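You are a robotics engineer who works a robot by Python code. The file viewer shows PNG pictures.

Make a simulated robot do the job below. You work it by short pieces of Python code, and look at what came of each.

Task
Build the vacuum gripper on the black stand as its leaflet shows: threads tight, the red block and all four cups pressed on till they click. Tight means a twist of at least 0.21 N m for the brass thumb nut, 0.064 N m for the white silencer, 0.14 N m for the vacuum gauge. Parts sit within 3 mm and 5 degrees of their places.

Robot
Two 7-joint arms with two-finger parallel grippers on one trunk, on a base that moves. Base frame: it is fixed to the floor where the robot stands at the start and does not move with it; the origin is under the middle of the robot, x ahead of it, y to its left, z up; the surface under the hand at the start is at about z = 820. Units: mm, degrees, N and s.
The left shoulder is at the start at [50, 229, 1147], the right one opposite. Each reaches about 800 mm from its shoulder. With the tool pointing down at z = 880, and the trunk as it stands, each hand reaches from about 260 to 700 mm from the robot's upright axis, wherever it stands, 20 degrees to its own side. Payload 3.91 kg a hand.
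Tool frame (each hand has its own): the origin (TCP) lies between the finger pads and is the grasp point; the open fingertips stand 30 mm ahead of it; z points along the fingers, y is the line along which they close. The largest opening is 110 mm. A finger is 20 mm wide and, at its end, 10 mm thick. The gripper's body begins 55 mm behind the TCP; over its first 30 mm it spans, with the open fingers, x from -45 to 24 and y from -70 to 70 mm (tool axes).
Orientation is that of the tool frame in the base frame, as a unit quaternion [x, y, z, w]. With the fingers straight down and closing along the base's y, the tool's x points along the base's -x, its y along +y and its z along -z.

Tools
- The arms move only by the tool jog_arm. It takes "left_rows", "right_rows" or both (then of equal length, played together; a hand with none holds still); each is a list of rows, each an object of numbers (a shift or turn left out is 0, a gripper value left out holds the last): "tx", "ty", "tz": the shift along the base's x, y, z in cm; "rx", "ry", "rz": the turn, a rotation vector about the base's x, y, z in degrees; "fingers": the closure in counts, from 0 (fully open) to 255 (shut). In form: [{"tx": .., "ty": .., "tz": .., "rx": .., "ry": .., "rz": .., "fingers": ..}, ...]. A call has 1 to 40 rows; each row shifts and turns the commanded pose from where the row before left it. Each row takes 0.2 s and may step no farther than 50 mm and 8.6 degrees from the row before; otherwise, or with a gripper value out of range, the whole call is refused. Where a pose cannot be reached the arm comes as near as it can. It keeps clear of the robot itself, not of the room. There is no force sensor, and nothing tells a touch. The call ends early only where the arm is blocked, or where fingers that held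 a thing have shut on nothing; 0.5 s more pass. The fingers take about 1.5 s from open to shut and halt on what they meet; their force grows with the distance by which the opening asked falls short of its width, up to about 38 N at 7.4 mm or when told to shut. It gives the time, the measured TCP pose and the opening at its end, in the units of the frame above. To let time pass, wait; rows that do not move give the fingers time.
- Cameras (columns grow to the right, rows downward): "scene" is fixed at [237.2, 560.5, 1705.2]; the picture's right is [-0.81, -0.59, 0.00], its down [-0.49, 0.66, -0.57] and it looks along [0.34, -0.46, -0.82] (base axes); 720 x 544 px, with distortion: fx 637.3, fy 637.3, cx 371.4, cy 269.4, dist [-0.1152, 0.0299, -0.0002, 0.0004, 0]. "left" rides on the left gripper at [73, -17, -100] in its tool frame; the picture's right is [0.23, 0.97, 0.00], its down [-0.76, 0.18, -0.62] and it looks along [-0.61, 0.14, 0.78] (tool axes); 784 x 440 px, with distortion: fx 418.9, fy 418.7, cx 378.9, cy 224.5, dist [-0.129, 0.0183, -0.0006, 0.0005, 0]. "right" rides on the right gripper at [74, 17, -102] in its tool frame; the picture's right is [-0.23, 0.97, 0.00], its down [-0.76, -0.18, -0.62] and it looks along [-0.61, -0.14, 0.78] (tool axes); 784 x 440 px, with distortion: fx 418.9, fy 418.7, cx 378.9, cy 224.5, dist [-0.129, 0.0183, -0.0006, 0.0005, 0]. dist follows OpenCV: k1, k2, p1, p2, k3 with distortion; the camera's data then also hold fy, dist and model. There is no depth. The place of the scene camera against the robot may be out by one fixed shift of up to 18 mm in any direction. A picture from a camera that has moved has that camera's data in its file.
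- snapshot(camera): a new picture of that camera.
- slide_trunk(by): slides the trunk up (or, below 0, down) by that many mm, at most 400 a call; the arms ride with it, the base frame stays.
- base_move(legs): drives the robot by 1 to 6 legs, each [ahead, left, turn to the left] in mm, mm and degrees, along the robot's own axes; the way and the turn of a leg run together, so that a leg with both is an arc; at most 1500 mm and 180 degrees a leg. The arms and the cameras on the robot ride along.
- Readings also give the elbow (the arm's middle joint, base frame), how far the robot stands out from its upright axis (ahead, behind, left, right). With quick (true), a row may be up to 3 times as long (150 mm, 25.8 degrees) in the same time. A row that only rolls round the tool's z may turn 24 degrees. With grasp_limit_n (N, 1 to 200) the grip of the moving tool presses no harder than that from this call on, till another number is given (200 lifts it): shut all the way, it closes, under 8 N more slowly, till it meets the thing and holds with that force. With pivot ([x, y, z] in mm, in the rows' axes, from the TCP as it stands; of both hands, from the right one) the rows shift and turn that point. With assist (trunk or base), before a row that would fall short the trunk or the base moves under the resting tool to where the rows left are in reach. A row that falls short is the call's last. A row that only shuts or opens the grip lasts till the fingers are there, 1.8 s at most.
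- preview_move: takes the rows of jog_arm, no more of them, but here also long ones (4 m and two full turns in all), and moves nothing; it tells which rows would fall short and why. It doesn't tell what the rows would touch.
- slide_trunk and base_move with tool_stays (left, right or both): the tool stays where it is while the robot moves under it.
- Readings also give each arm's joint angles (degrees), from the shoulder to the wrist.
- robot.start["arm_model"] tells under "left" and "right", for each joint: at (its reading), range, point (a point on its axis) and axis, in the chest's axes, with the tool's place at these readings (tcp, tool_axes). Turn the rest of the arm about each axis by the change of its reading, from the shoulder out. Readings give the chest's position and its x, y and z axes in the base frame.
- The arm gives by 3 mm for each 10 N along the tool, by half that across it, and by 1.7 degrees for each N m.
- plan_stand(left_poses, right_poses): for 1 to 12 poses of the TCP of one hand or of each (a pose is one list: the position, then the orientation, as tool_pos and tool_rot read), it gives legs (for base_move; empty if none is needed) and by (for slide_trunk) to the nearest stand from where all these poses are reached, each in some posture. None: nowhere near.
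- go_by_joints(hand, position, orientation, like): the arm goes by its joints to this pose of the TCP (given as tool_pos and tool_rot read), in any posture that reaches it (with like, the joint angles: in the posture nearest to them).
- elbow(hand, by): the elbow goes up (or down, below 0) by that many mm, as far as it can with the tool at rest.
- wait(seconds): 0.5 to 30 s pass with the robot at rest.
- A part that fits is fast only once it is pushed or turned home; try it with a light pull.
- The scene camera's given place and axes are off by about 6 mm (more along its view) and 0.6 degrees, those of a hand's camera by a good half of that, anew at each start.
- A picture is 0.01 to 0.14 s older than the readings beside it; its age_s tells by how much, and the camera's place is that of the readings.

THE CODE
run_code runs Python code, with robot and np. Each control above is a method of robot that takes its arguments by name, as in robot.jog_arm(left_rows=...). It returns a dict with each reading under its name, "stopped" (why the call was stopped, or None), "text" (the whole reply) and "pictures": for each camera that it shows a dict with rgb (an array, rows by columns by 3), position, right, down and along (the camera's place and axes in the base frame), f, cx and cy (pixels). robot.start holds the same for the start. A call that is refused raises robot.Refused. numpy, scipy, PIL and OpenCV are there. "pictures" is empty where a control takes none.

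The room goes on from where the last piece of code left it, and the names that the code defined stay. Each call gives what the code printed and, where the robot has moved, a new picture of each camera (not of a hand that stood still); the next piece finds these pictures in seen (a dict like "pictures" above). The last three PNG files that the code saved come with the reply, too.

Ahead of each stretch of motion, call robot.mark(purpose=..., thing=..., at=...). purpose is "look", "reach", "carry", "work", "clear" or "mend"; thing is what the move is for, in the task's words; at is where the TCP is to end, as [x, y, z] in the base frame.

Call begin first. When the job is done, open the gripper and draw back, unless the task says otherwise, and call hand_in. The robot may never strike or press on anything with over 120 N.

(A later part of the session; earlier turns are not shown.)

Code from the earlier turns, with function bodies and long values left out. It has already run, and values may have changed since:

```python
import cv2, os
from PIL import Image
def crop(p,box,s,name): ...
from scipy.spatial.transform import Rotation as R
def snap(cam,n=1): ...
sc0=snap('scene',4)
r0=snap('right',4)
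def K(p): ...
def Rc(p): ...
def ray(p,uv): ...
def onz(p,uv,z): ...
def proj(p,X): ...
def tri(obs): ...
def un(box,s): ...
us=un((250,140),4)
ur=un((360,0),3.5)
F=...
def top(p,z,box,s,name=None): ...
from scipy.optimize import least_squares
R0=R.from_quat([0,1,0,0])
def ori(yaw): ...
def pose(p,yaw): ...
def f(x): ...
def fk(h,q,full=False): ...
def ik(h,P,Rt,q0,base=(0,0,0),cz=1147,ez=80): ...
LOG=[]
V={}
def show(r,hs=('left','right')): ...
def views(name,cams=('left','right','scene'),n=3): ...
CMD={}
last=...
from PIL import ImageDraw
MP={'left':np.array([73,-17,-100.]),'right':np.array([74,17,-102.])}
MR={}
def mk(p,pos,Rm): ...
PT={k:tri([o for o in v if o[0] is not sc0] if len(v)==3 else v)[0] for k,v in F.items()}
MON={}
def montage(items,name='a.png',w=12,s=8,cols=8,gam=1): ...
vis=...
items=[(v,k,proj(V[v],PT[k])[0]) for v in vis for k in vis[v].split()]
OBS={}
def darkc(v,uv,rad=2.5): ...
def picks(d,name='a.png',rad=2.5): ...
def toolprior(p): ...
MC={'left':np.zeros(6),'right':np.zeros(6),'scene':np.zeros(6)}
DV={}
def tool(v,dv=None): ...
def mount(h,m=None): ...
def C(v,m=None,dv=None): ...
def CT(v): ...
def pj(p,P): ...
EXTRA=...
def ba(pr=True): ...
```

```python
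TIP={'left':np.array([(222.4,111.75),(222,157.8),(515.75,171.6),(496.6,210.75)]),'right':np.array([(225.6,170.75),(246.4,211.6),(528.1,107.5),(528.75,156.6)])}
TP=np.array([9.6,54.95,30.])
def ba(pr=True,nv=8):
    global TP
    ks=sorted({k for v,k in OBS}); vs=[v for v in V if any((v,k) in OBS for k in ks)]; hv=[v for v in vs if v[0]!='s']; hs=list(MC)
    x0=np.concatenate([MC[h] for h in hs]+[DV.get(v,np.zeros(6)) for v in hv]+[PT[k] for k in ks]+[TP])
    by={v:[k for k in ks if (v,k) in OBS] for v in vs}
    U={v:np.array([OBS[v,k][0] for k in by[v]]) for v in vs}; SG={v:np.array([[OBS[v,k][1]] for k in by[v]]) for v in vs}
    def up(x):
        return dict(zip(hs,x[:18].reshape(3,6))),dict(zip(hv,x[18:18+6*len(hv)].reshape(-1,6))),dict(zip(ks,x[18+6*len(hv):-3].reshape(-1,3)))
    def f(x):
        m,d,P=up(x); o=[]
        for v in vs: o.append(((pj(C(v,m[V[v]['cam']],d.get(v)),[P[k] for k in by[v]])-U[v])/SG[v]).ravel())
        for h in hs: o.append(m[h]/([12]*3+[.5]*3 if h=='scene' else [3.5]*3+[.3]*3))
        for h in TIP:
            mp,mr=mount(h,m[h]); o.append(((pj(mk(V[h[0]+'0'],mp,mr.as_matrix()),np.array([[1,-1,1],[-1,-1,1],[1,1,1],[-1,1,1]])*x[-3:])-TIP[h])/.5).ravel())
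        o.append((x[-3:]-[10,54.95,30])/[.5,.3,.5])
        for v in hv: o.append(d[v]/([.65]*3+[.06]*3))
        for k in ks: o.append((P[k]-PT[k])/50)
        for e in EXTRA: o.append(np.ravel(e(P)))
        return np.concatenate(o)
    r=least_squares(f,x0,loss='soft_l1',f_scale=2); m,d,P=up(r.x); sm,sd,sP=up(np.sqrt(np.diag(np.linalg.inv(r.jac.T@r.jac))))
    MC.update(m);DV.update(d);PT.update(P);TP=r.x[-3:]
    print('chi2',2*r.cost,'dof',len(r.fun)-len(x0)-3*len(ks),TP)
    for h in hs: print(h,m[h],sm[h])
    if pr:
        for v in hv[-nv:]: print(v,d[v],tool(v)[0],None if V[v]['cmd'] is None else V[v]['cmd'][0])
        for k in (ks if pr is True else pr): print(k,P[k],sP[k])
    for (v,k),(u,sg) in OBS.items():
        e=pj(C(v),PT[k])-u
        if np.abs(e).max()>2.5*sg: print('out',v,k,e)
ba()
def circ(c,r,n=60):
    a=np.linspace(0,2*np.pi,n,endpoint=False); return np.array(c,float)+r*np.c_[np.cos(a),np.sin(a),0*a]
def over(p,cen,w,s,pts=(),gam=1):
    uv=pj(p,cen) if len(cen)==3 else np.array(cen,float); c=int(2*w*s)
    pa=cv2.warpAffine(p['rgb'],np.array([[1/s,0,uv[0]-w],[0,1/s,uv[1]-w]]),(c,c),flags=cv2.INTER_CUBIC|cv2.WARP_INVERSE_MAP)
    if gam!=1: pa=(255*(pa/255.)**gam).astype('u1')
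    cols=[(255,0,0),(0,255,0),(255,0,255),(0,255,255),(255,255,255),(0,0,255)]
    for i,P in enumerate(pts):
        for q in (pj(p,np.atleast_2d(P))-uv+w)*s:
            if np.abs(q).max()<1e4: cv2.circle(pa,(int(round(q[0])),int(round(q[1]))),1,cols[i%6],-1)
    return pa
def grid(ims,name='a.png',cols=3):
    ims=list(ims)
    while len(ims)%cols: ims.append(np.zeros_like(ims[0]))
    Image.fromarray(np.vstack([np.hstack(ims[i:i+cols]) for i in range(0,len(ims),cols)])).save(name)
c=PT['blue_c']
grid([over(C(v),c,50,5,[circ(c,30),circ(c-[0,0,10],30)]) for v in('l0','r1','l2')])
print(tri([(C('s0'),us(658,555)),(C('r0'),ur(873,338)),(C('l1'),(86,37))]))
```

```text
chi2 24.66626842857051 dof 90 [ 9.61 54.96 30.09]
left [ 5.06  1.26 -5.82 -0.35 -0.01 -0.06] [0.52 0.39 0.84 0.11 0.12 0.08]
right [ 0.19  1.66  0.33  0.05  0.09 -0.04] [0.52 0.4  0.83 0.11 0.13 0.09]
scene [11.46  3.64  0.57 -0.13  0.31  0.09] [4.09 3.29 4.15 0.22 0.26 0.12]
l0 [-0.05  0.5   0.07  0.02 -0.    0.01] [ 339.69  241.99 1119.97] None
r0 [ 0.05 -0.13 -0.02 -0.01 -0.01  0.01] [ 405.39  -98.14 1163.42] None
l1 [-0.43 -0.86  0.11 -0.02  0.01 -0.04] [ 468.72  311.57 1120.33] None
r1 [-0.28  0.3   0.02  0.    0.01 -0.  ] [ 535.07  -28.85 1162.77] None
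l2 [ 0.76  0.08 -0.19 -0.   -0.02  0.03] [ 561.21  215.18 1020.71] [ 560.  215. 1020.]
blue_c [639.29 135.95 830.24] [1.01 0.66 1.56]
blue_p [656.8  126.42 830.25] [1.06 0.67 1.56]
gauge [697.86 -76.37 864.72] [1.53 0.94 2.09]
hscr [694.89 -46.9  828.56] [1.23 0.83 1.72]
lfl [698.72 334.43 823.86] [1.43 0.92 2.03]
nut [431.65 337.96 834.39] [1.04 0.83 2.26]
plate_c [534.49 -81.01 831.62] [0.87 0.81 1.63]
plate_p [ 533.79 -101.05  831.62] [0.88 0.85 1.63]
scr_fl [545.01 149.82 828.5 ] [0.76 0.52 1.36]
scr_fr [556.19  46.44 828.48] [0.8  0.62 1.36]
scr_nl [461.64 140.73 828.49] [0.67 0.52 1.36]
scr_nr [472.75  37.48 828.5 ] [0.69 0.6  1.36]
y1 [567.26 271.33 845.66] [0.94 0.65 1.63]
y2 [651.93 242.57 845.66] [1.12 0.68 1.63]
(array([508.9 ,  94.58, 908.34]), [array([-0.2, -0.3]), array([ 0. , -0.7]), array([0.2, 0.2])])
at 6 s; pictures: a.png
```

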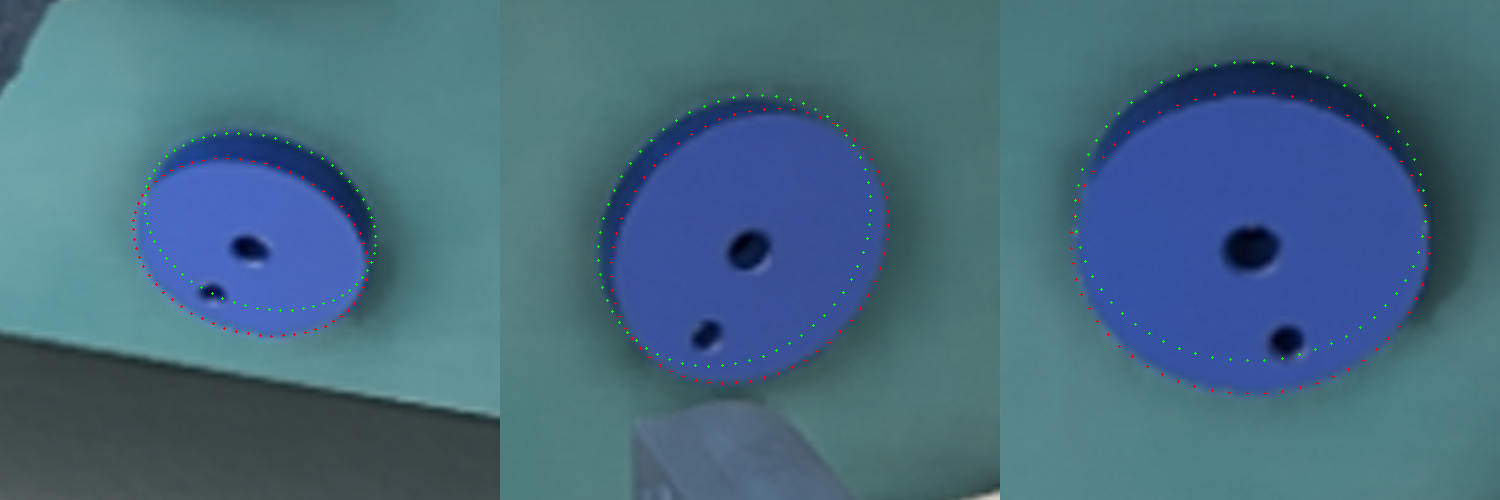

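```python
CMD['right']=[np.array([535.2,-28.7,1163.1]),ori(0)]
GAP={'left':110.,'right':110.}
def cnt(g): return float(np.clip(255*(1-g/110),0,255))
def yawof(Rt): return (Rt*R0.inv()).as_euler('ZYX',degrees=True)[0]
YAW={'left':-60.,'right':0.}; LEAN={'left':np.zeros(2),'right':np.zeros(2)}
def rot(yaw,lean): return R.from_rotvec(np.radians([lean[0],lean[1],0]))*ori(yaw)
def W(p=None,yaw=None,gap=None,v=45,lean=None,d=None): return dict(p=p,yaw=yaw,gap=gap,v=v,lean=lean,d=d)
def plan(h,wps,N=None,sm=1.5,w=8.3):
    st=[np.r_[CMD[h][0],YAW[h],LEAN[h],GAP[h]]]; T=[0]
    for q in wps:
        s=st[-1].copy()
        if q['p'] is not None: s[:3]=q['p']
        if q['d'] is not None: s[:3]+=q['d']
        if q['yaw'] is not None: s[3]=q['yaw']
        if q['lean'] is not None: s[4:6]=q['lean']
        if q['gap'] is not None: s[6]=q['gap']
        d=s-st[-1]; T.append(T[-1]+max(np.linalg.norm(d[:3])/q['v'],np.linalg.norm(d[3:6])/w,abs(d[6])/14,.3)); st.append(s)
    st=np.array(st); tot=T[-1]+sm; n=int(np.ceil(tot-1e-6)) if N is None else N
    out=[st[0]]
    for t in np.linspace(0,tot,n+1)[1:]:
        ts=np.linspace(t-sm,t,41); out.append(np.array([np.interp(ts,T,st[:,j]).mean() for j in range(7)]))
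    rows=[]
    for a,c in zip(out,out[1:]):
        rv=np.degrees((rot(c[3],c[4:6])*rot(a[3],a[4:6]).inv()).as_rotvec()); d=(c-a)/10
        r=dict(tx=d[0],ty=d[1],tz=d[2],rx=rv[0],ry=rv[1],rz=rv[2])
        if abs(c[6]-a[6])>1e-6:
            # aim the fingers at the end value of the running change
            tg=[g for g in st[1:,6] if (g-c[6])*(c[6]-a[6])>=-1e-6][0]; r['fingers']=cnt(tg)
        rows.append({k:float(v) for k,v in r.items()})
    return rows,out[-1]
def move(left=None,right=None,prev=False,sm=1.5,w=8.3,quiet=False,**kw):
    global last
    ws={h:x for h,x in(('left',left),('right',right)) if x}
    N=max(len(plan(h,x,sm=sm,w=w)[0]) for h,x in ws.items()); pl={h:plan(h,x,N,sm=sm,w=w) for h,x in ws.items()}
    args={h+'_rows':pl[h][0] for h in ws}
    t=robot.preview_move(**args)['text']
    if prev or ('fall short: row' in t): print(N,'rows; PREVIEW:',t); assert prev,'short'; return
    last=robot.jog_arm(**args,**kw)
    for h in ws:
        s=pl[h][1]; CMD[h]=[s[:3].copy(),rot(s[3],s[4:6])]; YAW[h]=s[3]; LEAN[h]=s[4:6].copy(); GAP[h]=s[6]
    rec(ws,quiet)
def rec(ws,quiet=False):
    for h in ws:
        e=np.array(last[h+'_tool_pos'])-CMD[h][0]; er=np.degrees((R.from_quat(last[h+'_tool_rot'])*CMD[h][1].inv()).as_rotvec())
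        LOG.append((h,CMD[h][0].copy(),YAW[h],e,er,{k:v for k,v in last.items() if k!='pictures'}))
        print(h,'t',last['t'],'cmd',CMD[h][0],round(YAW[h],2),'err',e,er,'gap',last[h+'_finger_gap'],'q',last[h+'_joint angles'],'cz',last['chest position'][2])
    if last['stopped']: print('STOPPED',last['stopped']); raise RuntimeError(last['stopped'])
def grip(h,g,**kw):
    global last
    last=robot.jog_arm(**{h+'_rows':[dict(fingers=cnt(g))]},**kw); GAP[h]=g; rec([h])
move(left=[W([639.3,136,900],gap=80),W([639.3,136,878],v=20)],prev=True)
robot.mark(purpose='reach',thing='blue disc',at=[639,136,852])
move(left=[W([639.3,136,905],gap=80),W([639.3,136,878],v=20)],right=[W([450,-95,1030])])
print(last['pictures'].keys())
views(3)
```

```text
7 rows; PREVIEW: every row is in reach
left t 8.2 cmd [639.3 136.  878. ] -60.0 err [ 0.2  0.9 -0.3] [-0.26  0.02 -0.1 ] gap 79.9 q [86.2, 19.6, -98.9, 79.7, 88.4, -79.2, 0.5] cz 1147.8
right t 8.2 cmd [ 450.  -95. 1030.] 0.0 err [-2.5  1.9  0.1] [0. 0. 0.] gap 109.9 q [115.2, 50.2, -101.0, 131.7, -72.4, 85.9, -100.6] cz 1147.8
dict_keys([])
at 8 s; pictures: scene, right, left
```

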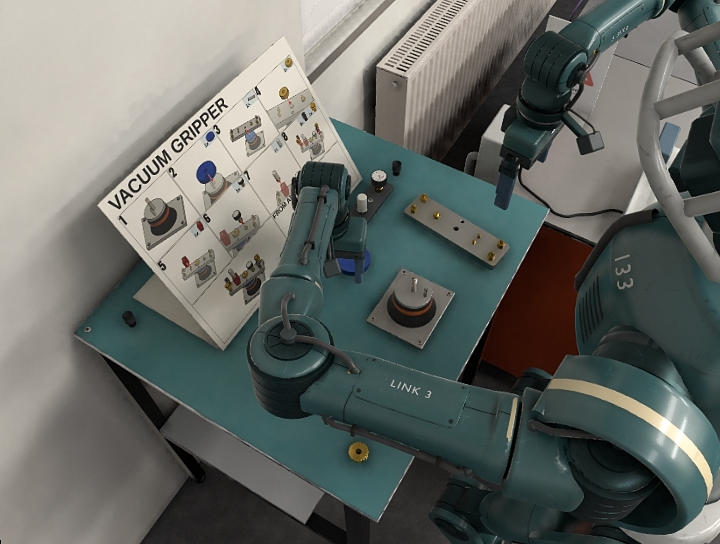

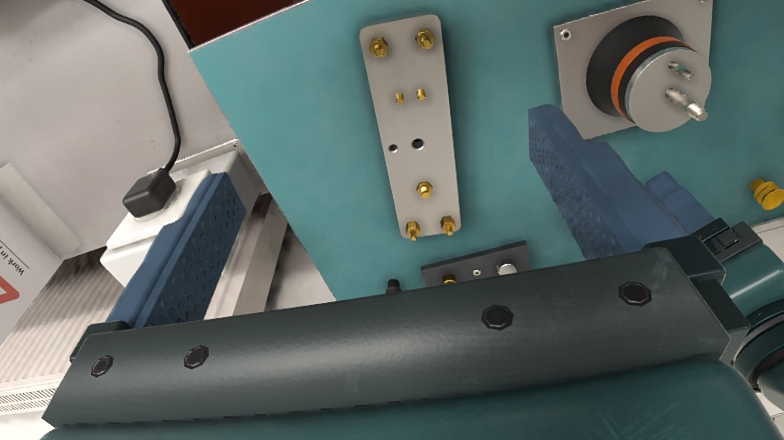

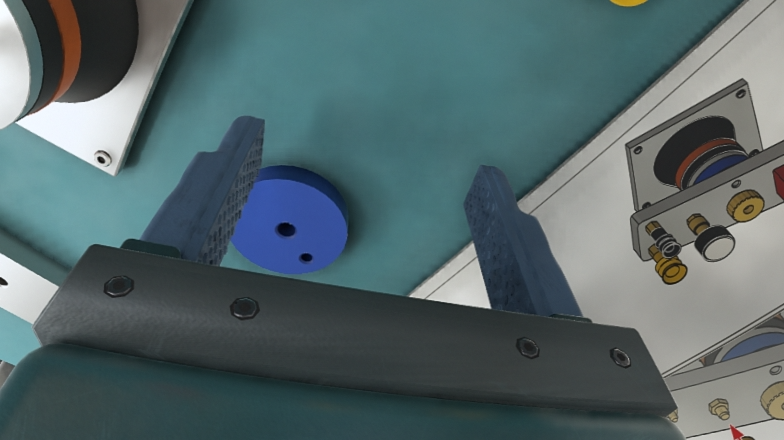

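```python
print(last['text'])
P,Rt=tool('l3')
tips=P+Rt.apply([[9.6,-40,30],[-9.6,-40,30],[9.6,40,30],[-9.6,40,30]])
print(tips)
grid([over(C('s3'),PT['blue_c'],60,4,[tips,circ(PT['blue_c'],29)]),over(C('s2'),PT['blue_c'],60,4,[tips,circ(PT['blue_c'],29)]),over(C('r3'),PT['blue_c'],60,4,[tips,circ(PT['blue_c'],29)])],'b.png')
PT['blue2_c']=onz(C('l3'),(286,229),830.2);PT['blue2_p']=onz(C('l3'),(306,258),830.2);print(PT['blue2_c'],PT['blue2_p'])
PT['stud']=np.array([508.9,93.6,908.3]);PT['pin']=np.array([489,91.4,894])
def mon(vis,**kw): montage([(v,k,pj(C(v),PT[k])) for v in vis for k in vis[v].split()],**kw)
mon({'l3':'scr_fr blue2_c blue2_p','r3':'plate_c plate_p scr_nr hscr stud pin y2','s3':'blue2_c'},w=16,s=8,cols=6)
d=np.abs(V['s3']['rgb'].astype(int)-V['s0']['rgb']).max(2);Image.fromarray(np.clip(d*4,0,255).astype('u1')).save('c.png')
```

```text
t: 8.2
left_tool_pos: [639.5, 136.9, 877.7]
left_tool_rot: [0.501, 0.866, -0.002, 0.001]
left_finger_gap: 79.9
left_joint angles: [86.2, 19.6, -98.9, 79.7, 88.4, -79.2, 0.5]
left_elbow: [478.2, 383.2, 1123.2]
right_tool_pos: [447.5, -93.1, 1030.1]
right_tool_rot: [0.0, 1.0, 0.0, 0.0]
right_finger_gap: 109.9
right_joint angles: [115.2, 50.2, -101.0, 131.7, -72.4, 85.9, -100.6]
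right_elbow: [374.7, -384.8, 1237.4]
left joints allow a turn about the tool's z of: [170.0, -170.0]
right joints allow a turn about the tool's z of: [290.0, -70.0]
trunk travel left (down, up): [-367.0, 136.0]
robot x, y, heading: [131.5, 73.2, 0.1]
stands out: [570.0, 295.0, 380.0, 518.0]
chest position: [130.0, 70.5, 1147.8]
chest axes: [[1.0, 0.0, 0.0], [0.0, 1.0, 0.0], [0.0, 0.0, 1.0]]
[[600.67 124.18 848.82]
 [610.25 107.53 848.89]
 [670.01 164.07 848.65]
 [679.59 147.43 848.73]]
[641.74  73.72 830.2 ] [660.25  64.97 830.2 ]
at 8 s; pictures: b.png, a.png, c.png
```

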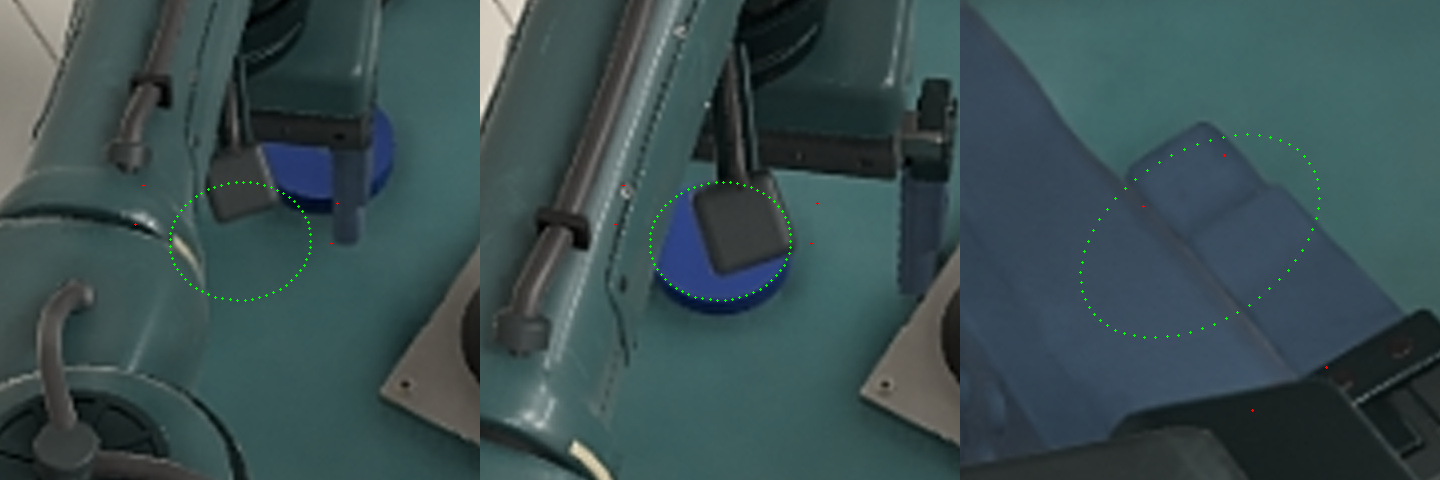

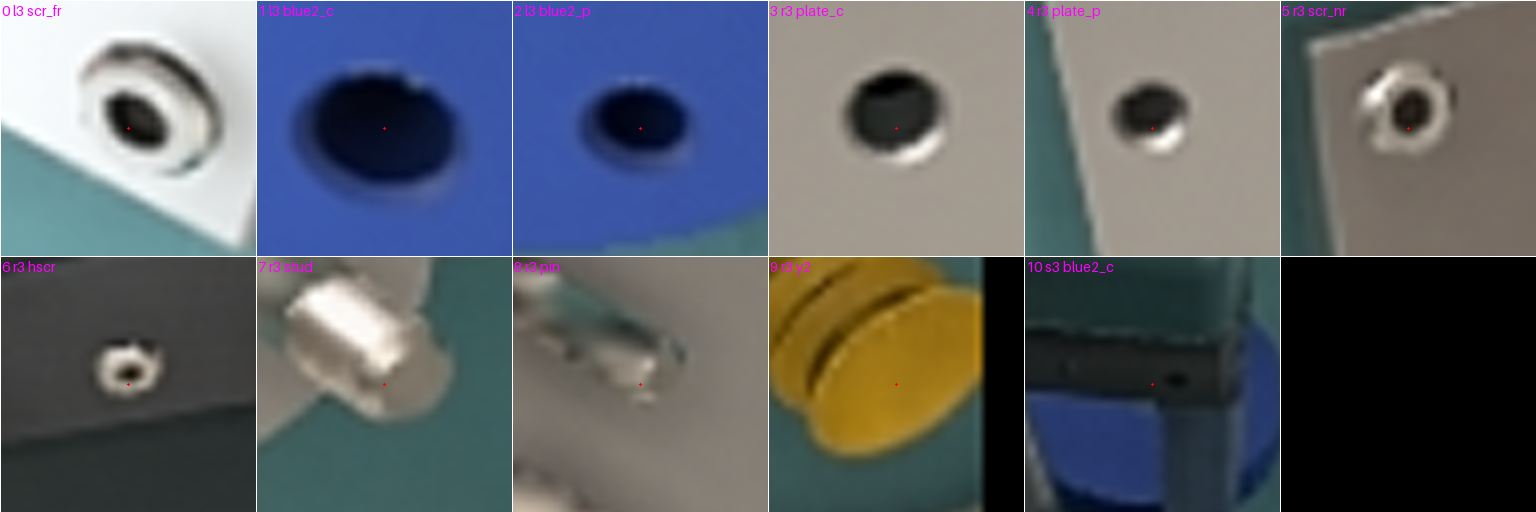

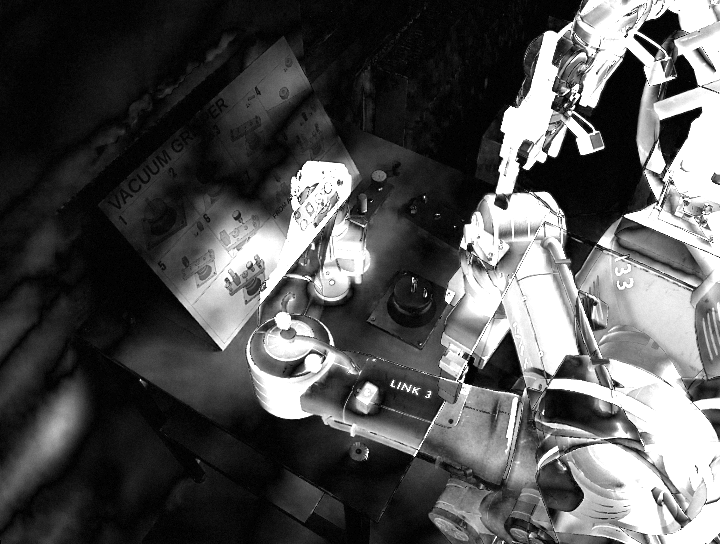

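```python
picks({0:(136,120)},rad=5)
picks({1:(380,137),2:(637,128),3:(896,118),4:(1151,118),5:(1412,110),6:(130,373),7:(407,380,1)},rad=3.2)
EXTRA.append(lambda P:[(P[k][2]-P['blue_c'][2])/.3 for k in('blue2_c','blue2_p')]+list((P['stud'][:2]-np.mean([P[k][:2] for k in('scr_fl','scr_fr','scr_nl','scr_nr')],0))/.1))
OBS['s0','stud']=(np.array(us(658,555)),1);OBS['r0','stud']=(np.array(ur(873,338)),1);OBS['l1','stud']=(np.array((86,37.)),1)
ba(['blue2_c','blue2_p','stud','scr_fr'])
c=PT['blue2_c']
robot.mark(purpose='reach',thing='blue disc',at=[float(c[0]),float(c[1]),852])
move(left=[W([c[0],c[1],876],v=30),W([c[0],c[1],852.5],v=12)])
views(4,('left',))
mon({'l4':'scr_fr blue2_c blue2_p'},w=24,s=8,cols=3)
```

```text
chi2 33.74464083220626 dof 107 [ 9.6  54.95 30.09]
left [ 4.94  1.16 -5.88 -0.39  0.04 -0.07] [0.5  0.35 0.83 0.1  0.11 0.08]
right [ 0.17  1.73  0.44  0.07  0.07 -0.01] [0.48 0.37 0.82 0.11 0.11 0.08]
scene [11.8   3.13  2.37 -0.05  0.37  0.11] [3.99 3.2  3.88 0.21 0.25 0.12]
l0 [-0.14  0.55  0.11  0.02 -0.01  0.  ] [ 339.6   242.04 1120.01] None
r0 [-0.26 -0.08 -0.09 -0.01  0.01  0.02] [ 405.08  -98.09 1163.36] None
l1 [-0.41 -0.82  0.21 -0.01  0.02 -0.03] [ 468.74  311.62 1120.43] None
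r1 [-0.44  0.4  -0.04  0.01  0.02  0.01] [ 534.91  -28.75 1162.7 ] None
l2 [ 0.68  0.2  -0.28  0.   -0.01  0.03] [ 561.13  215.31 1020.62] [ 560.  215. 1020.]
l3 [-0.1  -0.13  0.14 -0.    0.    0.  ] [640.03 135.8  878.92] [639.3 136.  878. ]
r3 [ 0.77 -0.2  -0.07 -0.01 -0.03 -0.03] [ 448.71  -94.18 1030.14] [ 450.  -95. 1030.]
blue2_c [642.1   72.34 829.64] [0.75 0.84 1.32]
blue2_p [660.32  64.17 829.64] [0.85 0.89 1.32]
stud [508.82  93.76 909.11] [0.52 0.47 1.19]
scr_fr [556.18  46.53 827.98] [0.54 0.52 1.05]
left t 9.7 cmd [642.1   72.34 852.5 ] -60.0 err [ 0.1   1.26 -0.2 ] [-0.26  0.02 -0.1 ] gap 79.9 q [83.8, 8.0, -100.1, 69.2, 88.3, -77.5, 1.8] cz 1143.5
at 10 s; pictures: scene, left, a.png
```

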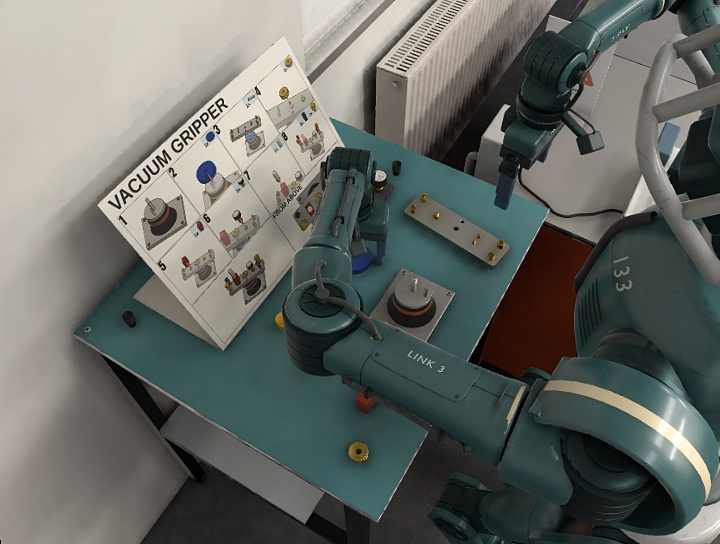

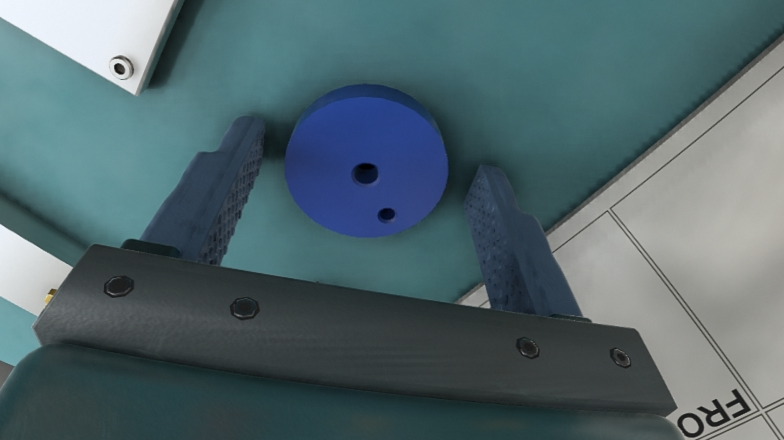

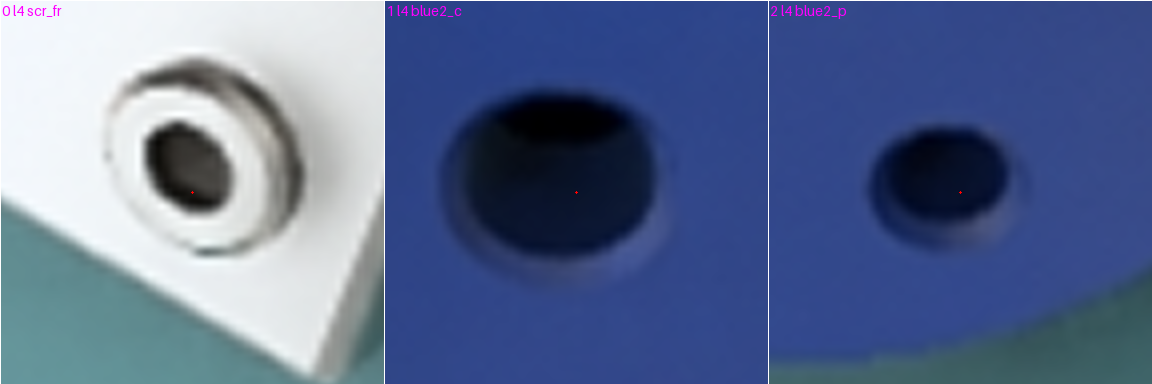

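```python
OBS['l4','scr_fr']=(MON['a.png'][0][2]+(np.array([189,168])-192)/8,.3)
picks({1:(559,191),2:(950,189)})
ba(['blue2_c','blue2_p','stud','scr_fr'],2)
P,Rt=tool('l4');print(Rt.inv().apply(PT['blue2_c']-P))
LEAN['left']=np.array([-.26,.02]);YAW['left']=-60.1;CMD['left'][1]=rot(YAW['left'],LEAN['left'])
def grasp(h,wps,N,g=0,**kw):
    global last
    rows=[]
    if wps:
        rows,s=plan(h,wps,**kw); t=robot.preview_move(**{h+'_rows':rows})['text']; assert 'fall short' not in t,t
        CMD[h]=[s[:3].copy(),rot(s[3],s[4:6])]; YAW[h]=s[3]; LEAN[h]=s[4:6].copy()
    last=robot.jog_arm(**{h+'_rows':rows+[dict(fingers=cnt(g))]},grasp_limit_n=N); GAP[h]=g if g else last[h+'_finger_gap']; rec([h])
grasp('left',[W(d=[0,0,-.7],lean=[0,0])],20,sm=.5)
views(5,('left',))
```

```text
chi2 42.39286215162281 dof 113 [ 9.59 54.92 30.09]
left [ 4.77  1.1  -5.89 -0.4   0.09 -0.09] [0.48 0.34 0.83 0.09 0.1  0.08]
right [ 0.02  1.73  0.45  0.07  0.12 -0.  ] [0.47 0.36 0.82 0.1  0.11 0.08]
scene [12.13  2.96  3.11 -0.02  0.42  0.13] [4.01 3.2  3.83 0.21 0.25 0.12]
r3 [ 0.66 -0.15 -0.1  -0.   -0.03 -0.03] [ 448.61  -94.13 1030.11] [ 450.  -95. 1030.]
l4 [ 0.4  -0.29  0.12 -0.01  0.02  0.04] [642.84  72.96 852.62] [642.1   72.34 852.5 ]
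blue2_c [642.38  71.13 828.51] [0.64 0.64 1.21]
blue2_p [660.76  63.17 828.6 ] [0.72 0.68 1.21]
stud [508.64  93.88 908.95] [0.48 0.44 1.16]
scr_fr [556.01  46.68 827.75] [0.48 0.48 0.99]
[-1.29 -1.28 24.11]
left t 11.3 cmd [642.1   72.34 851.8 ] -60.1 err [-0.5   0.86 -0.9 ] [0.31 0.08 0.1 ] gap 58.0 q [83.8, 7.7, -100.3, 69.0, 88.0, -77.8, 2.1] cz 1143.5
at 11 s; pictures: scene, left
```

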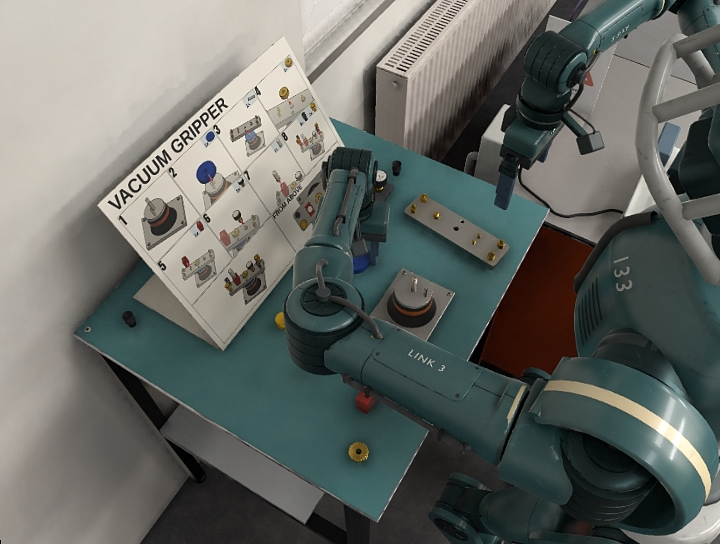

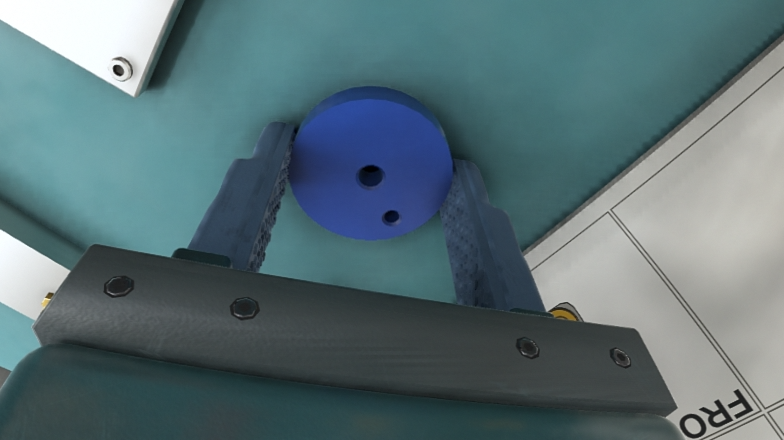

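```python
from scipy.ndimage import map_coordinates, gaussian_filter1d
def edges(p,P,Nn,rng=3,thr=4):
    u=pj(p,P); n=pj(p,P+.05*Nn)-u
    t=np.gradient(u,axis=0); nn=np.c_[t[:,1],-t[:,0]]; nn/=np.linalg.norm(nn,axis=1)[:,None]; nn*=np.sign((nn*n).sum(1))[:,None]
    s=np.arange(-rng-1,rng+1.01,.1); q=u[:,None]+s[None,:,None]*nn[:,None]
    g=sum(gaussian_filter1d(map_coordinates(p['rgb'][...,c].astype(float),[q[...,1],q[...,0]],order=3,mode='nearest'),6,axis=1,order=1)**2 for c in range(3))**.5*10
    g[:,:10]=0;g[:,-10:]=0; i=g.argmax(1); ok=(g.max(1)>thr)&(i>10)&(i<len(s)-11)
    H,Wd=p['rgb'].shape[:2]; ok&=(u[:,0]>2)&(u[:,0]<Wd-3)&(u[:,1]>2)&(u[:,1]<H-3)
    return q[np.arange(len(u)),i][ok]
def rays(p,U):
    x=cv2.undistortPointsIter(np.array(U,float)[:,None],K(p),np.array(p['dist']),None,None,(3,50,1e-9))[:,0]
    return np.c_[x,np.ones(len(x))]@Rc(p).T
def onzs(p,U,z):
    d=rays(p,U); return p['position']+d*((z-p['position'][2])/d[:,2])[:,None]
def cedges(p,c,r,a=(0,360),rng=3,thr=4):
    an=np.radians(np.arange(a[0],a[1],4.)); Nn=np.c_[np.cos(an),np.sin(an),0*an]
    return edges(p,np.array(c,float)+r*Nn,Nn,rng,thr)
def cfit(ps,c,r,free='xyr',a=None,rng=3,thr=4):
    x=np.r_[np.array(c,float),r]; idx=['xyzr'.index(k) for k in free]; a=a or [(0,360)]*len(ps)
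    for it in range(3):
        E=[cedges(p,x[:3],x[3],aa,rng if it==0 else min(rng,1.5),thr) for p,aa in zip(ps,a)]
        def f(y):
            z=x.copy();z[idx]=y
            return np.concatenate([np.linalg.norm(onzs(p,e,z[2])[:,:2]-z[:2],axis=1)-z[3] for p,e in zip(ps,E)])
        o=least_squares(f,x[idx],loss='cauchy',f_scale=.25); x[idx]=o.x
    print('circle',x,'n',[len(e) for e in E],'med',np.median(np.abs(o.fun)).round(2)); return x
p=CT('l5')
d=cfit([p],onz(p,(370,177),22.7),29.4,rng=4)
db=cfit([p],d[:3]+[0,0,11.5],d[3],'z',[(-50,30)],rng=4)
h1=cfit([p],onz(p,(370,177),22.7),5.3,rng=1.5,thr=1);h2=cfit([p],onz(p,(392,218),22.7),3.8,rng=1.5,thr=1)
print('hole angle',np.degrees(np.arctan2(*(h2-d)[[1,0]])),np.linalg.norm((h2-d)[:2]))
st=PT['stud']
fl=cfit([C('r0'),C('r3'),C('s0')],[st[0],st[1],875],31.5,'xyzr',a=[(-20,130),(-20,130),(200,400)],rng=4)
grid([over(p,d[:3],100,2.5,[circ(d[:3],d[3]),circ(db[:3],d[3]),circ(h1[:3],h1[3],20),circ(h2[:3],h2[3],20)])]+[over(C(v),st-[0,0,25],50,5,[circ(fl[:3],fl[3]),circ(st,4,20),circ([st[0],st[1],fl[2]],4,20),circ(PT['pin'],2.5,12),circ([489,91.6,fl[2]],2.5,12)]) for v in('r0','r3','s0','l1')]+[over(C('l3'),(50,70),100,2.5,[circ(fl[:3],fl[3])])])
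```

```text
circle [-1.15  0.22 22.7  29.62] n [87] med 0.05
circle [-1.15  0.22 34.66 29.62] n [20] med 0.04
circle [-1.27  0.36 22.7   5.36] n [87] med 0.1
circle [-17.44  12.29  22.7    3.84] n [86] med 0.07
hole angle 143.4751895605858 20.271421011095054
circle [508.67  93.83 873.77  29.2 ] n [37, 36, 42] med 0.17
at 11 s; pictures: a.png
```

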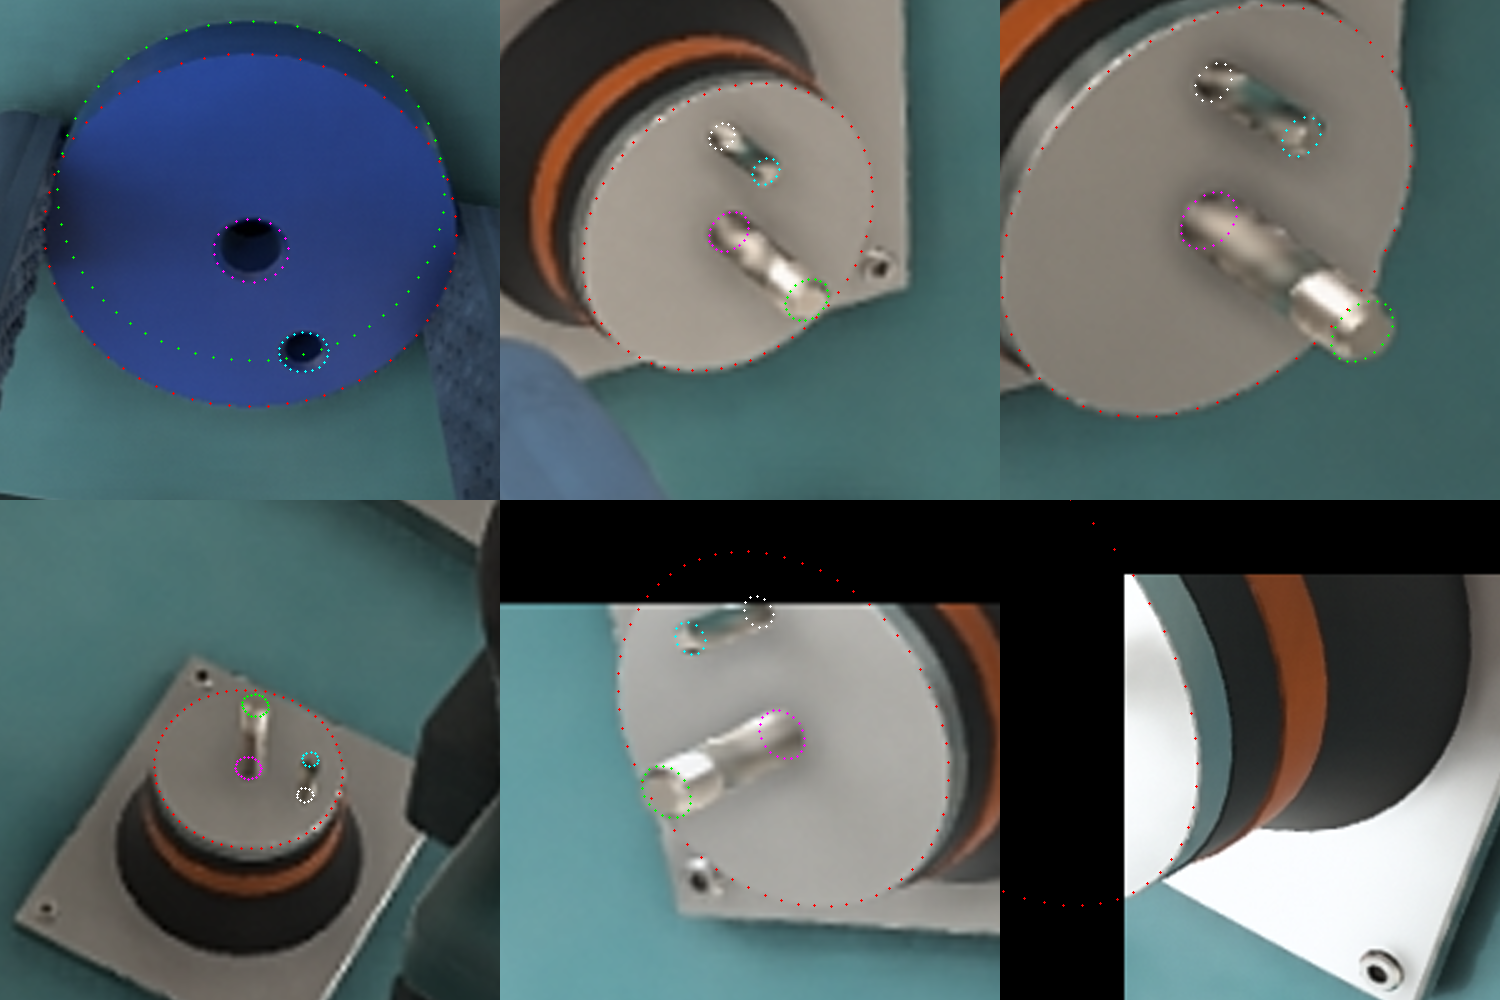

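```python
RAD={}; CO={}
def cobs(v,k,grp,r,a=(0,360),sg=.2,rng=4,thr=3):
    p=C(v); x=cfit([p],PT[k],r,a=[a],rng=rng,thr=thr); OBS[v,k]=(pj(p,x[:3]),sg)
    dist=(x[:3]-p['position'])@p['along']
    if grp: CO[v,k]=(grp,x[3]/(p['position'][2]-x[2]),sg*dist/p['f'])
    return over(p,x[:3],x[3]*p['f']/dist*1.5,192/(x[3]*p['f']/dist*1.5)+1e-6,[circ(x[:3],x[3])])
ims=[cobs(v,'blue_c','blue',29) for v in('l0','r1','l2','s0')]+[cobs(v,'blue2_c','blue',29.3) for v in('l3','l4')]
PT['flange']=fl[:3]
ims+=[cobs(v,'flange','fl',29.2,a=a,sg=.35,rng=2) for v,a in(('r0',(0,360)),('r3',(0,360)),('s0',(0,360)),('l1',(0,360)))]
grid(ims,cols=4)
for k in list(OBS):
    if k[1] in('blue_p','blue2_p'): del OBS[k]
cen=lambda P:np.mean([P[k][:2] for k in('scr_fl','scr_fr','scr_nl','scr_nr')],0)
EXTRA[:]=[lambda P:[(P[k][2]-P['scr_nl'][2])/.1 for k in('scr_fl','scr_fr','scr_nr')]+[(P['blue_c'][2]-P['blue2_c'][2])/.1,(P['plate_c'][2]-P['plate_p'][2])/.1,(P['y1'][2]-P['y2'][2])/.1],
 lambda P:np.r_[P['stud'][:2]-cen(P),P['flange'][:2]-cen(P),(P['scr_fl']+P['scr_nr']-P['scr_fr']-P['scr_nl'])[:2],np.linalg.norm(P['scr_fl']-P['scr_nr'])-np.linalg.norm(P['scr_fr']-P['scr_nl'])]/.1]
def ba(pr=True,nv=8):
    global TP
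    ks=sorted({k for v,k in OBS}); vs=[v for v in V if any((v,k) in OBS for k in ks)]; hv=[v for v in vs if v[0]!='s']; hs=list(MC)
    x0=np.concatenate([MC[h] for h in hs]+[DV.get(v,np.zeros(6)) for v in hv]+[PT[k] for k in ks]+[TP])
    by={v:[k for k in ks if (v,k) in OBS] for v in vs}
    U={v:np.array([OBS[v,k][0] for k in by[v]]) for v in vs}; SG={v:np.array([[OBS[v,k][1]] for k in by[v]]) for v in vs}
    def up(x):
        return dict(zip(hs,x[:18].reshape(3,6))),dict(zip(hv,x[18:18+6*len(hv)].reshape(-1,6))),dict(zip(ks,x[18+6*len(hv):-3].reshape(-1,3)))
    cache={}
    def f(x):
        m,d,P=up(x); o=[]; cs={}
        for v in vs:
            key=(v,m[V[v]['cam']].tobytes(),d[v].tobytes() if v in d else 0)
            if key not in cache: cache[key]=C(v,m[V[v]['cam']],d.get(v))
            cs[v]=cache[key]; o.append(((pj(cs[v],[P[k] for k in by[v]])-U[v])/SG[v]).ravel())
        for h in hs: o.append(m[h]/([12]*3+[.5]*3 if h=='scene' else [3.5]*3+[.3]*3))
        for h in TIP:
            mp,mr=mount(h,m[h]); o.append(((pj(mk(V[h[0]+'0'],mp,mr.as_matrix()),np.array([[1,-1,1],[-1,-1,1],[1,1,1],[-1,1,1]])*x[-3:])-TIP[h])/.5).ravel())
        o.append((x[-3:]-[10,54.95,30])/[.5,.3,.5])
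        for g in sorted({c[0] for c in CO.values()}):
            a=np.array([(c[1]*(cs[v]['position'][2]-P[k][2]),c[2]) for (v,k),c in CO.items() if c[0]==g]); RAD[g]=np.average(a[:,0],weights=a[:,1]**-2); o.append((a[:,0]-RAD[g])/a[:,1])
        for v in hv: o.append(d[v]/([.6]*3+[.06]*3))
        for k in ks: o.append((P[k]-PT[k])/50)
        for e in EXTRA: o.append(np.ravel(e(P)))
        return np.concatenate(o)
    r=least_squares(f,x0,loss='soft_l1',f_scale=2); f(r.x); m,d,P=up(r.x); sm,sd,sP=up(np.sqrt(np.diag(np.linalg.inv(r.jac.T@r.jac))))
    MC.update(m);DV.update(d);PT.update(P);TP=r.x[-3:]
    print('chi2 %.1f'%(2*r.cost),'dof',len(r.fun)-len(x0)-3*len(ks),TP,{k:round(float(v),2) for k,v in RAD.items()})
    for h in hs[:2]: print(h,m[h],sm[h])
    if pr:
        for v in hv[-nv:]: print(v,d[v],tool(v)[0],None if V[v]['cmd'] is None else ('tool-cmd',tool(v)[0]-V[v]['cmd'][0],np.degrees((tool(v)[1]*V[v]['cmd'][1].inv()).as_rotvec())))
        for k in (ks if pr is True else pr): print(k,P[k],sP[k])
    for (v,k),(u,sg) in OBS.items():
        e=pj(C(v),PT[k])-u
        if np.abs(e).max()>2.5*sg: print('out',v,k,e)
ba()
print(np.linalg.norm(PT['scr_fl']-PT['scr_fr']),np.linalg.norm(PT['scr_fl']-PT['scr_nl']),np.degrees(np.arctan2(*(PT['scr_fl']-PT['scr_nl'])[[1,0]])))
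```

```text
circle [639.95 136.1  828.63  29.43] n [90] med 0.13
circle [639.94 136.37 828.63  29.42] n [90] med 0.11
circle [639.99 135.91 828.63  29.58] n [90] med 0.09
circle [639.93 135.99 828.63  29.5 ] n [90] med 0.15
circle [642.52  71.44 828.51  29.67] n [86] med 0.08
circle [642.32  71.07 828.51  29.68] n [89] med 0.05
circle [508.41  93.49 873.77  29.45] n [87] med 0.18
circle [508.28  93.64 873.77  29.46] n [83] med 0.14
circle [508.23  94.22 873.77  29.67] n [76] med 0.42
circle [508.49  93.91 873.77  29.44] n [62] med 0.12
chi2 47.6 dof 125 [ 9.59 54.9  30.09] {'blue': 29.55, 'fl': 29.5}
left [ 4.76  1.11 -5.8  -0.4   0.08 -0.09] [0.47 0.33 0.82 0.09 0.09 0.07]
right [-0.03  1.71  0.49  0.06  0.13 -0.  ] [0.46 0.34 0.81 0.09 0.1  0.08]
l0 [-0.19  0.56  0.17  0.02 -0.   -0.  ] [ 339.55  242.05 1120.07] None
r0 [-0.23  0.01  0.01 -0.01  0.01  0.02] [ 405.11  -98.   1163.45] None
l1 [-0.44 -0.72  0.17 -0.01  0.02 -0.04] [ 468.71  311.72 1120.39] None
r1 [-0.33  0.45 -0.09  0.01  0.02  0.01] [ 535.01  -28.7  1162.66] None
l2 [ 0.48  0.36 -0.28  0.   -0.    0.04] [ 560.94  215.46 1020.62] ('tool-cmd', array([0.94, 0.46, 0.62]), array([-0.22,  0.02, -0.05]))
l3 [-0.36 -0.49 -0.12  0.01 -0.04 -0.05] [639.76 135.44 878.65] ('tool-cmd', array([ 0.46, -0.56,  0.65]), array([-0.24, -0.05, -0.14]))
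r3 [ 0.76 -0.12 -0.11 -0.   -0.03 -0.03] [ 448.7   -94.1  1030.09] ('tool-cmd', array([-1.3 ,  0.9 ,  0.09]), array([ 0.04,  0.03, -0.06]))
l4 [ 0.4  -0.11  0.23 -0.02  0.03  0.06] [642.85  73.15 852.72] ('tool-cmd', array([0.75, 0.81, 0.22]), array([-0.21,  0.02,  0.02]))
blue2_c [642.2   71.46 828.92] [0.53 0.49 1.04]
blue_c [639.84 136.17 828.93] [0.55 0.45 1.04]
flange [508.65  93.88 873.36] [0.45 0.4  0.95]
gauge [698.1  -76.41 863.5 ] [1.2  0.74 1.79]
hscr [695.1  -46.88 827.2 ] [0.7  0.59 1.16]
lfl [699.09 335.16 822.59] [0.96 0.65 1.52]
nut [431.36 338.42 833.79] [0.94 0.68 2.03]
plate_c [534.43 -81.02 830.66] [0.6  0.54 1.17]
plate_p [ 533.71 -101.11  830.66] [0.61 0.57 1.17]
scr_fl [544.83 150.09 827.8 ] [0.46 0.4  0.95]
scr_fr [556.03  46.75 827.8 ] [0.45 0.42 0.95]
scr_nl [461.32 141.03 827.8 ] [0.46 0.41 0.95]
scr_nr [472.51  37.7  827.79] [0.45 0.42 0.95]
stud [508.68  93.92 908.96] [0.45 0.41 1.14]
y1 [567.26 271.74 844.73] [0.67 0.52 1.21]
y2 [652.02 242.96 844.73] [0.74 0.53 1.21]
103.94534683854548 83.99372219805858 6.19257774408113
at 11 s; pictures: a.png
```

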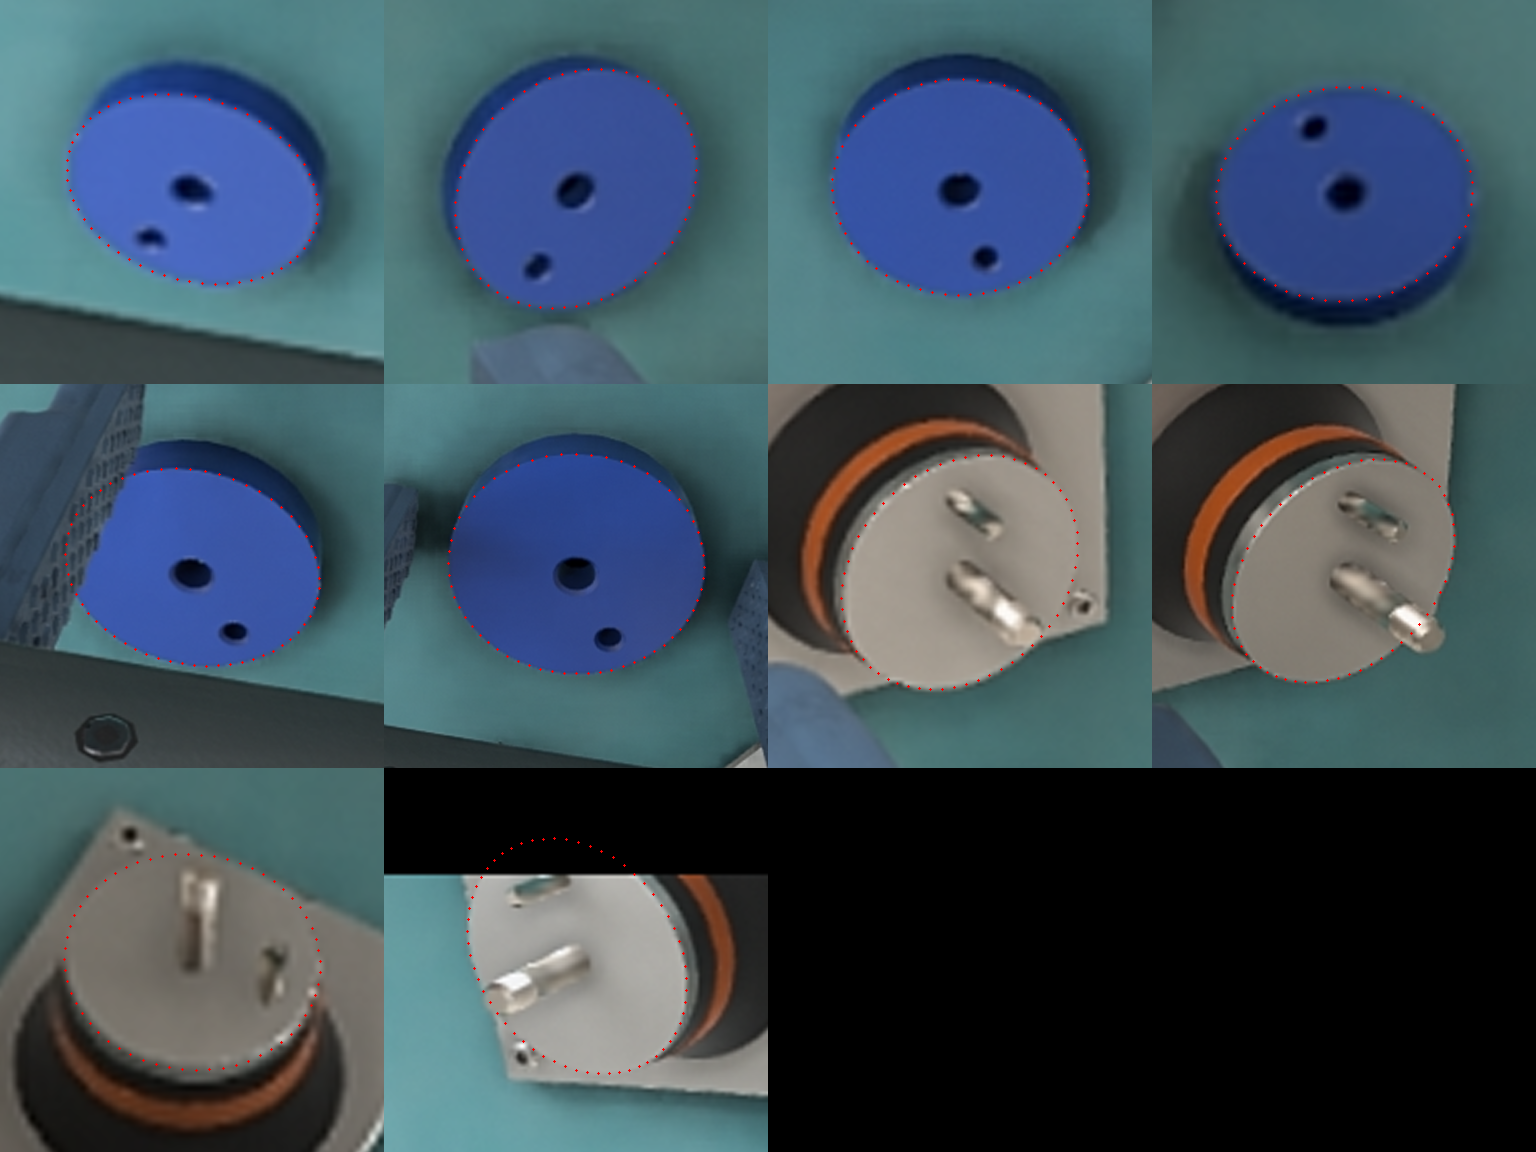

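```python
SA=6.2
off=np.array([-.85,.15,22.2]); yw=SA+143.5-360
tg=PT['stud']-ori(yw).apply(off); tg[2]=949
robot.mark(purpose='carry',thing='blue disc',at=[float(tg[0]),float(tg[1]),908])
move(left=[W(d=[0,0,25],yaw=-66,v=20),W([610,78,965],yaw=-115),W([tg[0],tg[1],965],yaw=yw+8),W(tg,yaw=yw,v=10)])
views(6)
mon({'l6':'scr_fr scr_fl scr_nl scr_nr','r6':'scr_nr plate_c plate_p hscr'},w=24,s=6,cols=4)
```

```text
left t 15.8 cmd [509.49  93.62 949.  ] -210.3 err [-0.79 -0.12 -0.3 ] [-0.28 -0.16 -0.08] gap 57.8 q [92.4, 21.3, -94.2, 108.9, 90.9, -85.8, -122.7] cz 1148.1
at 16 s; pictures: scene, left, a.png
```

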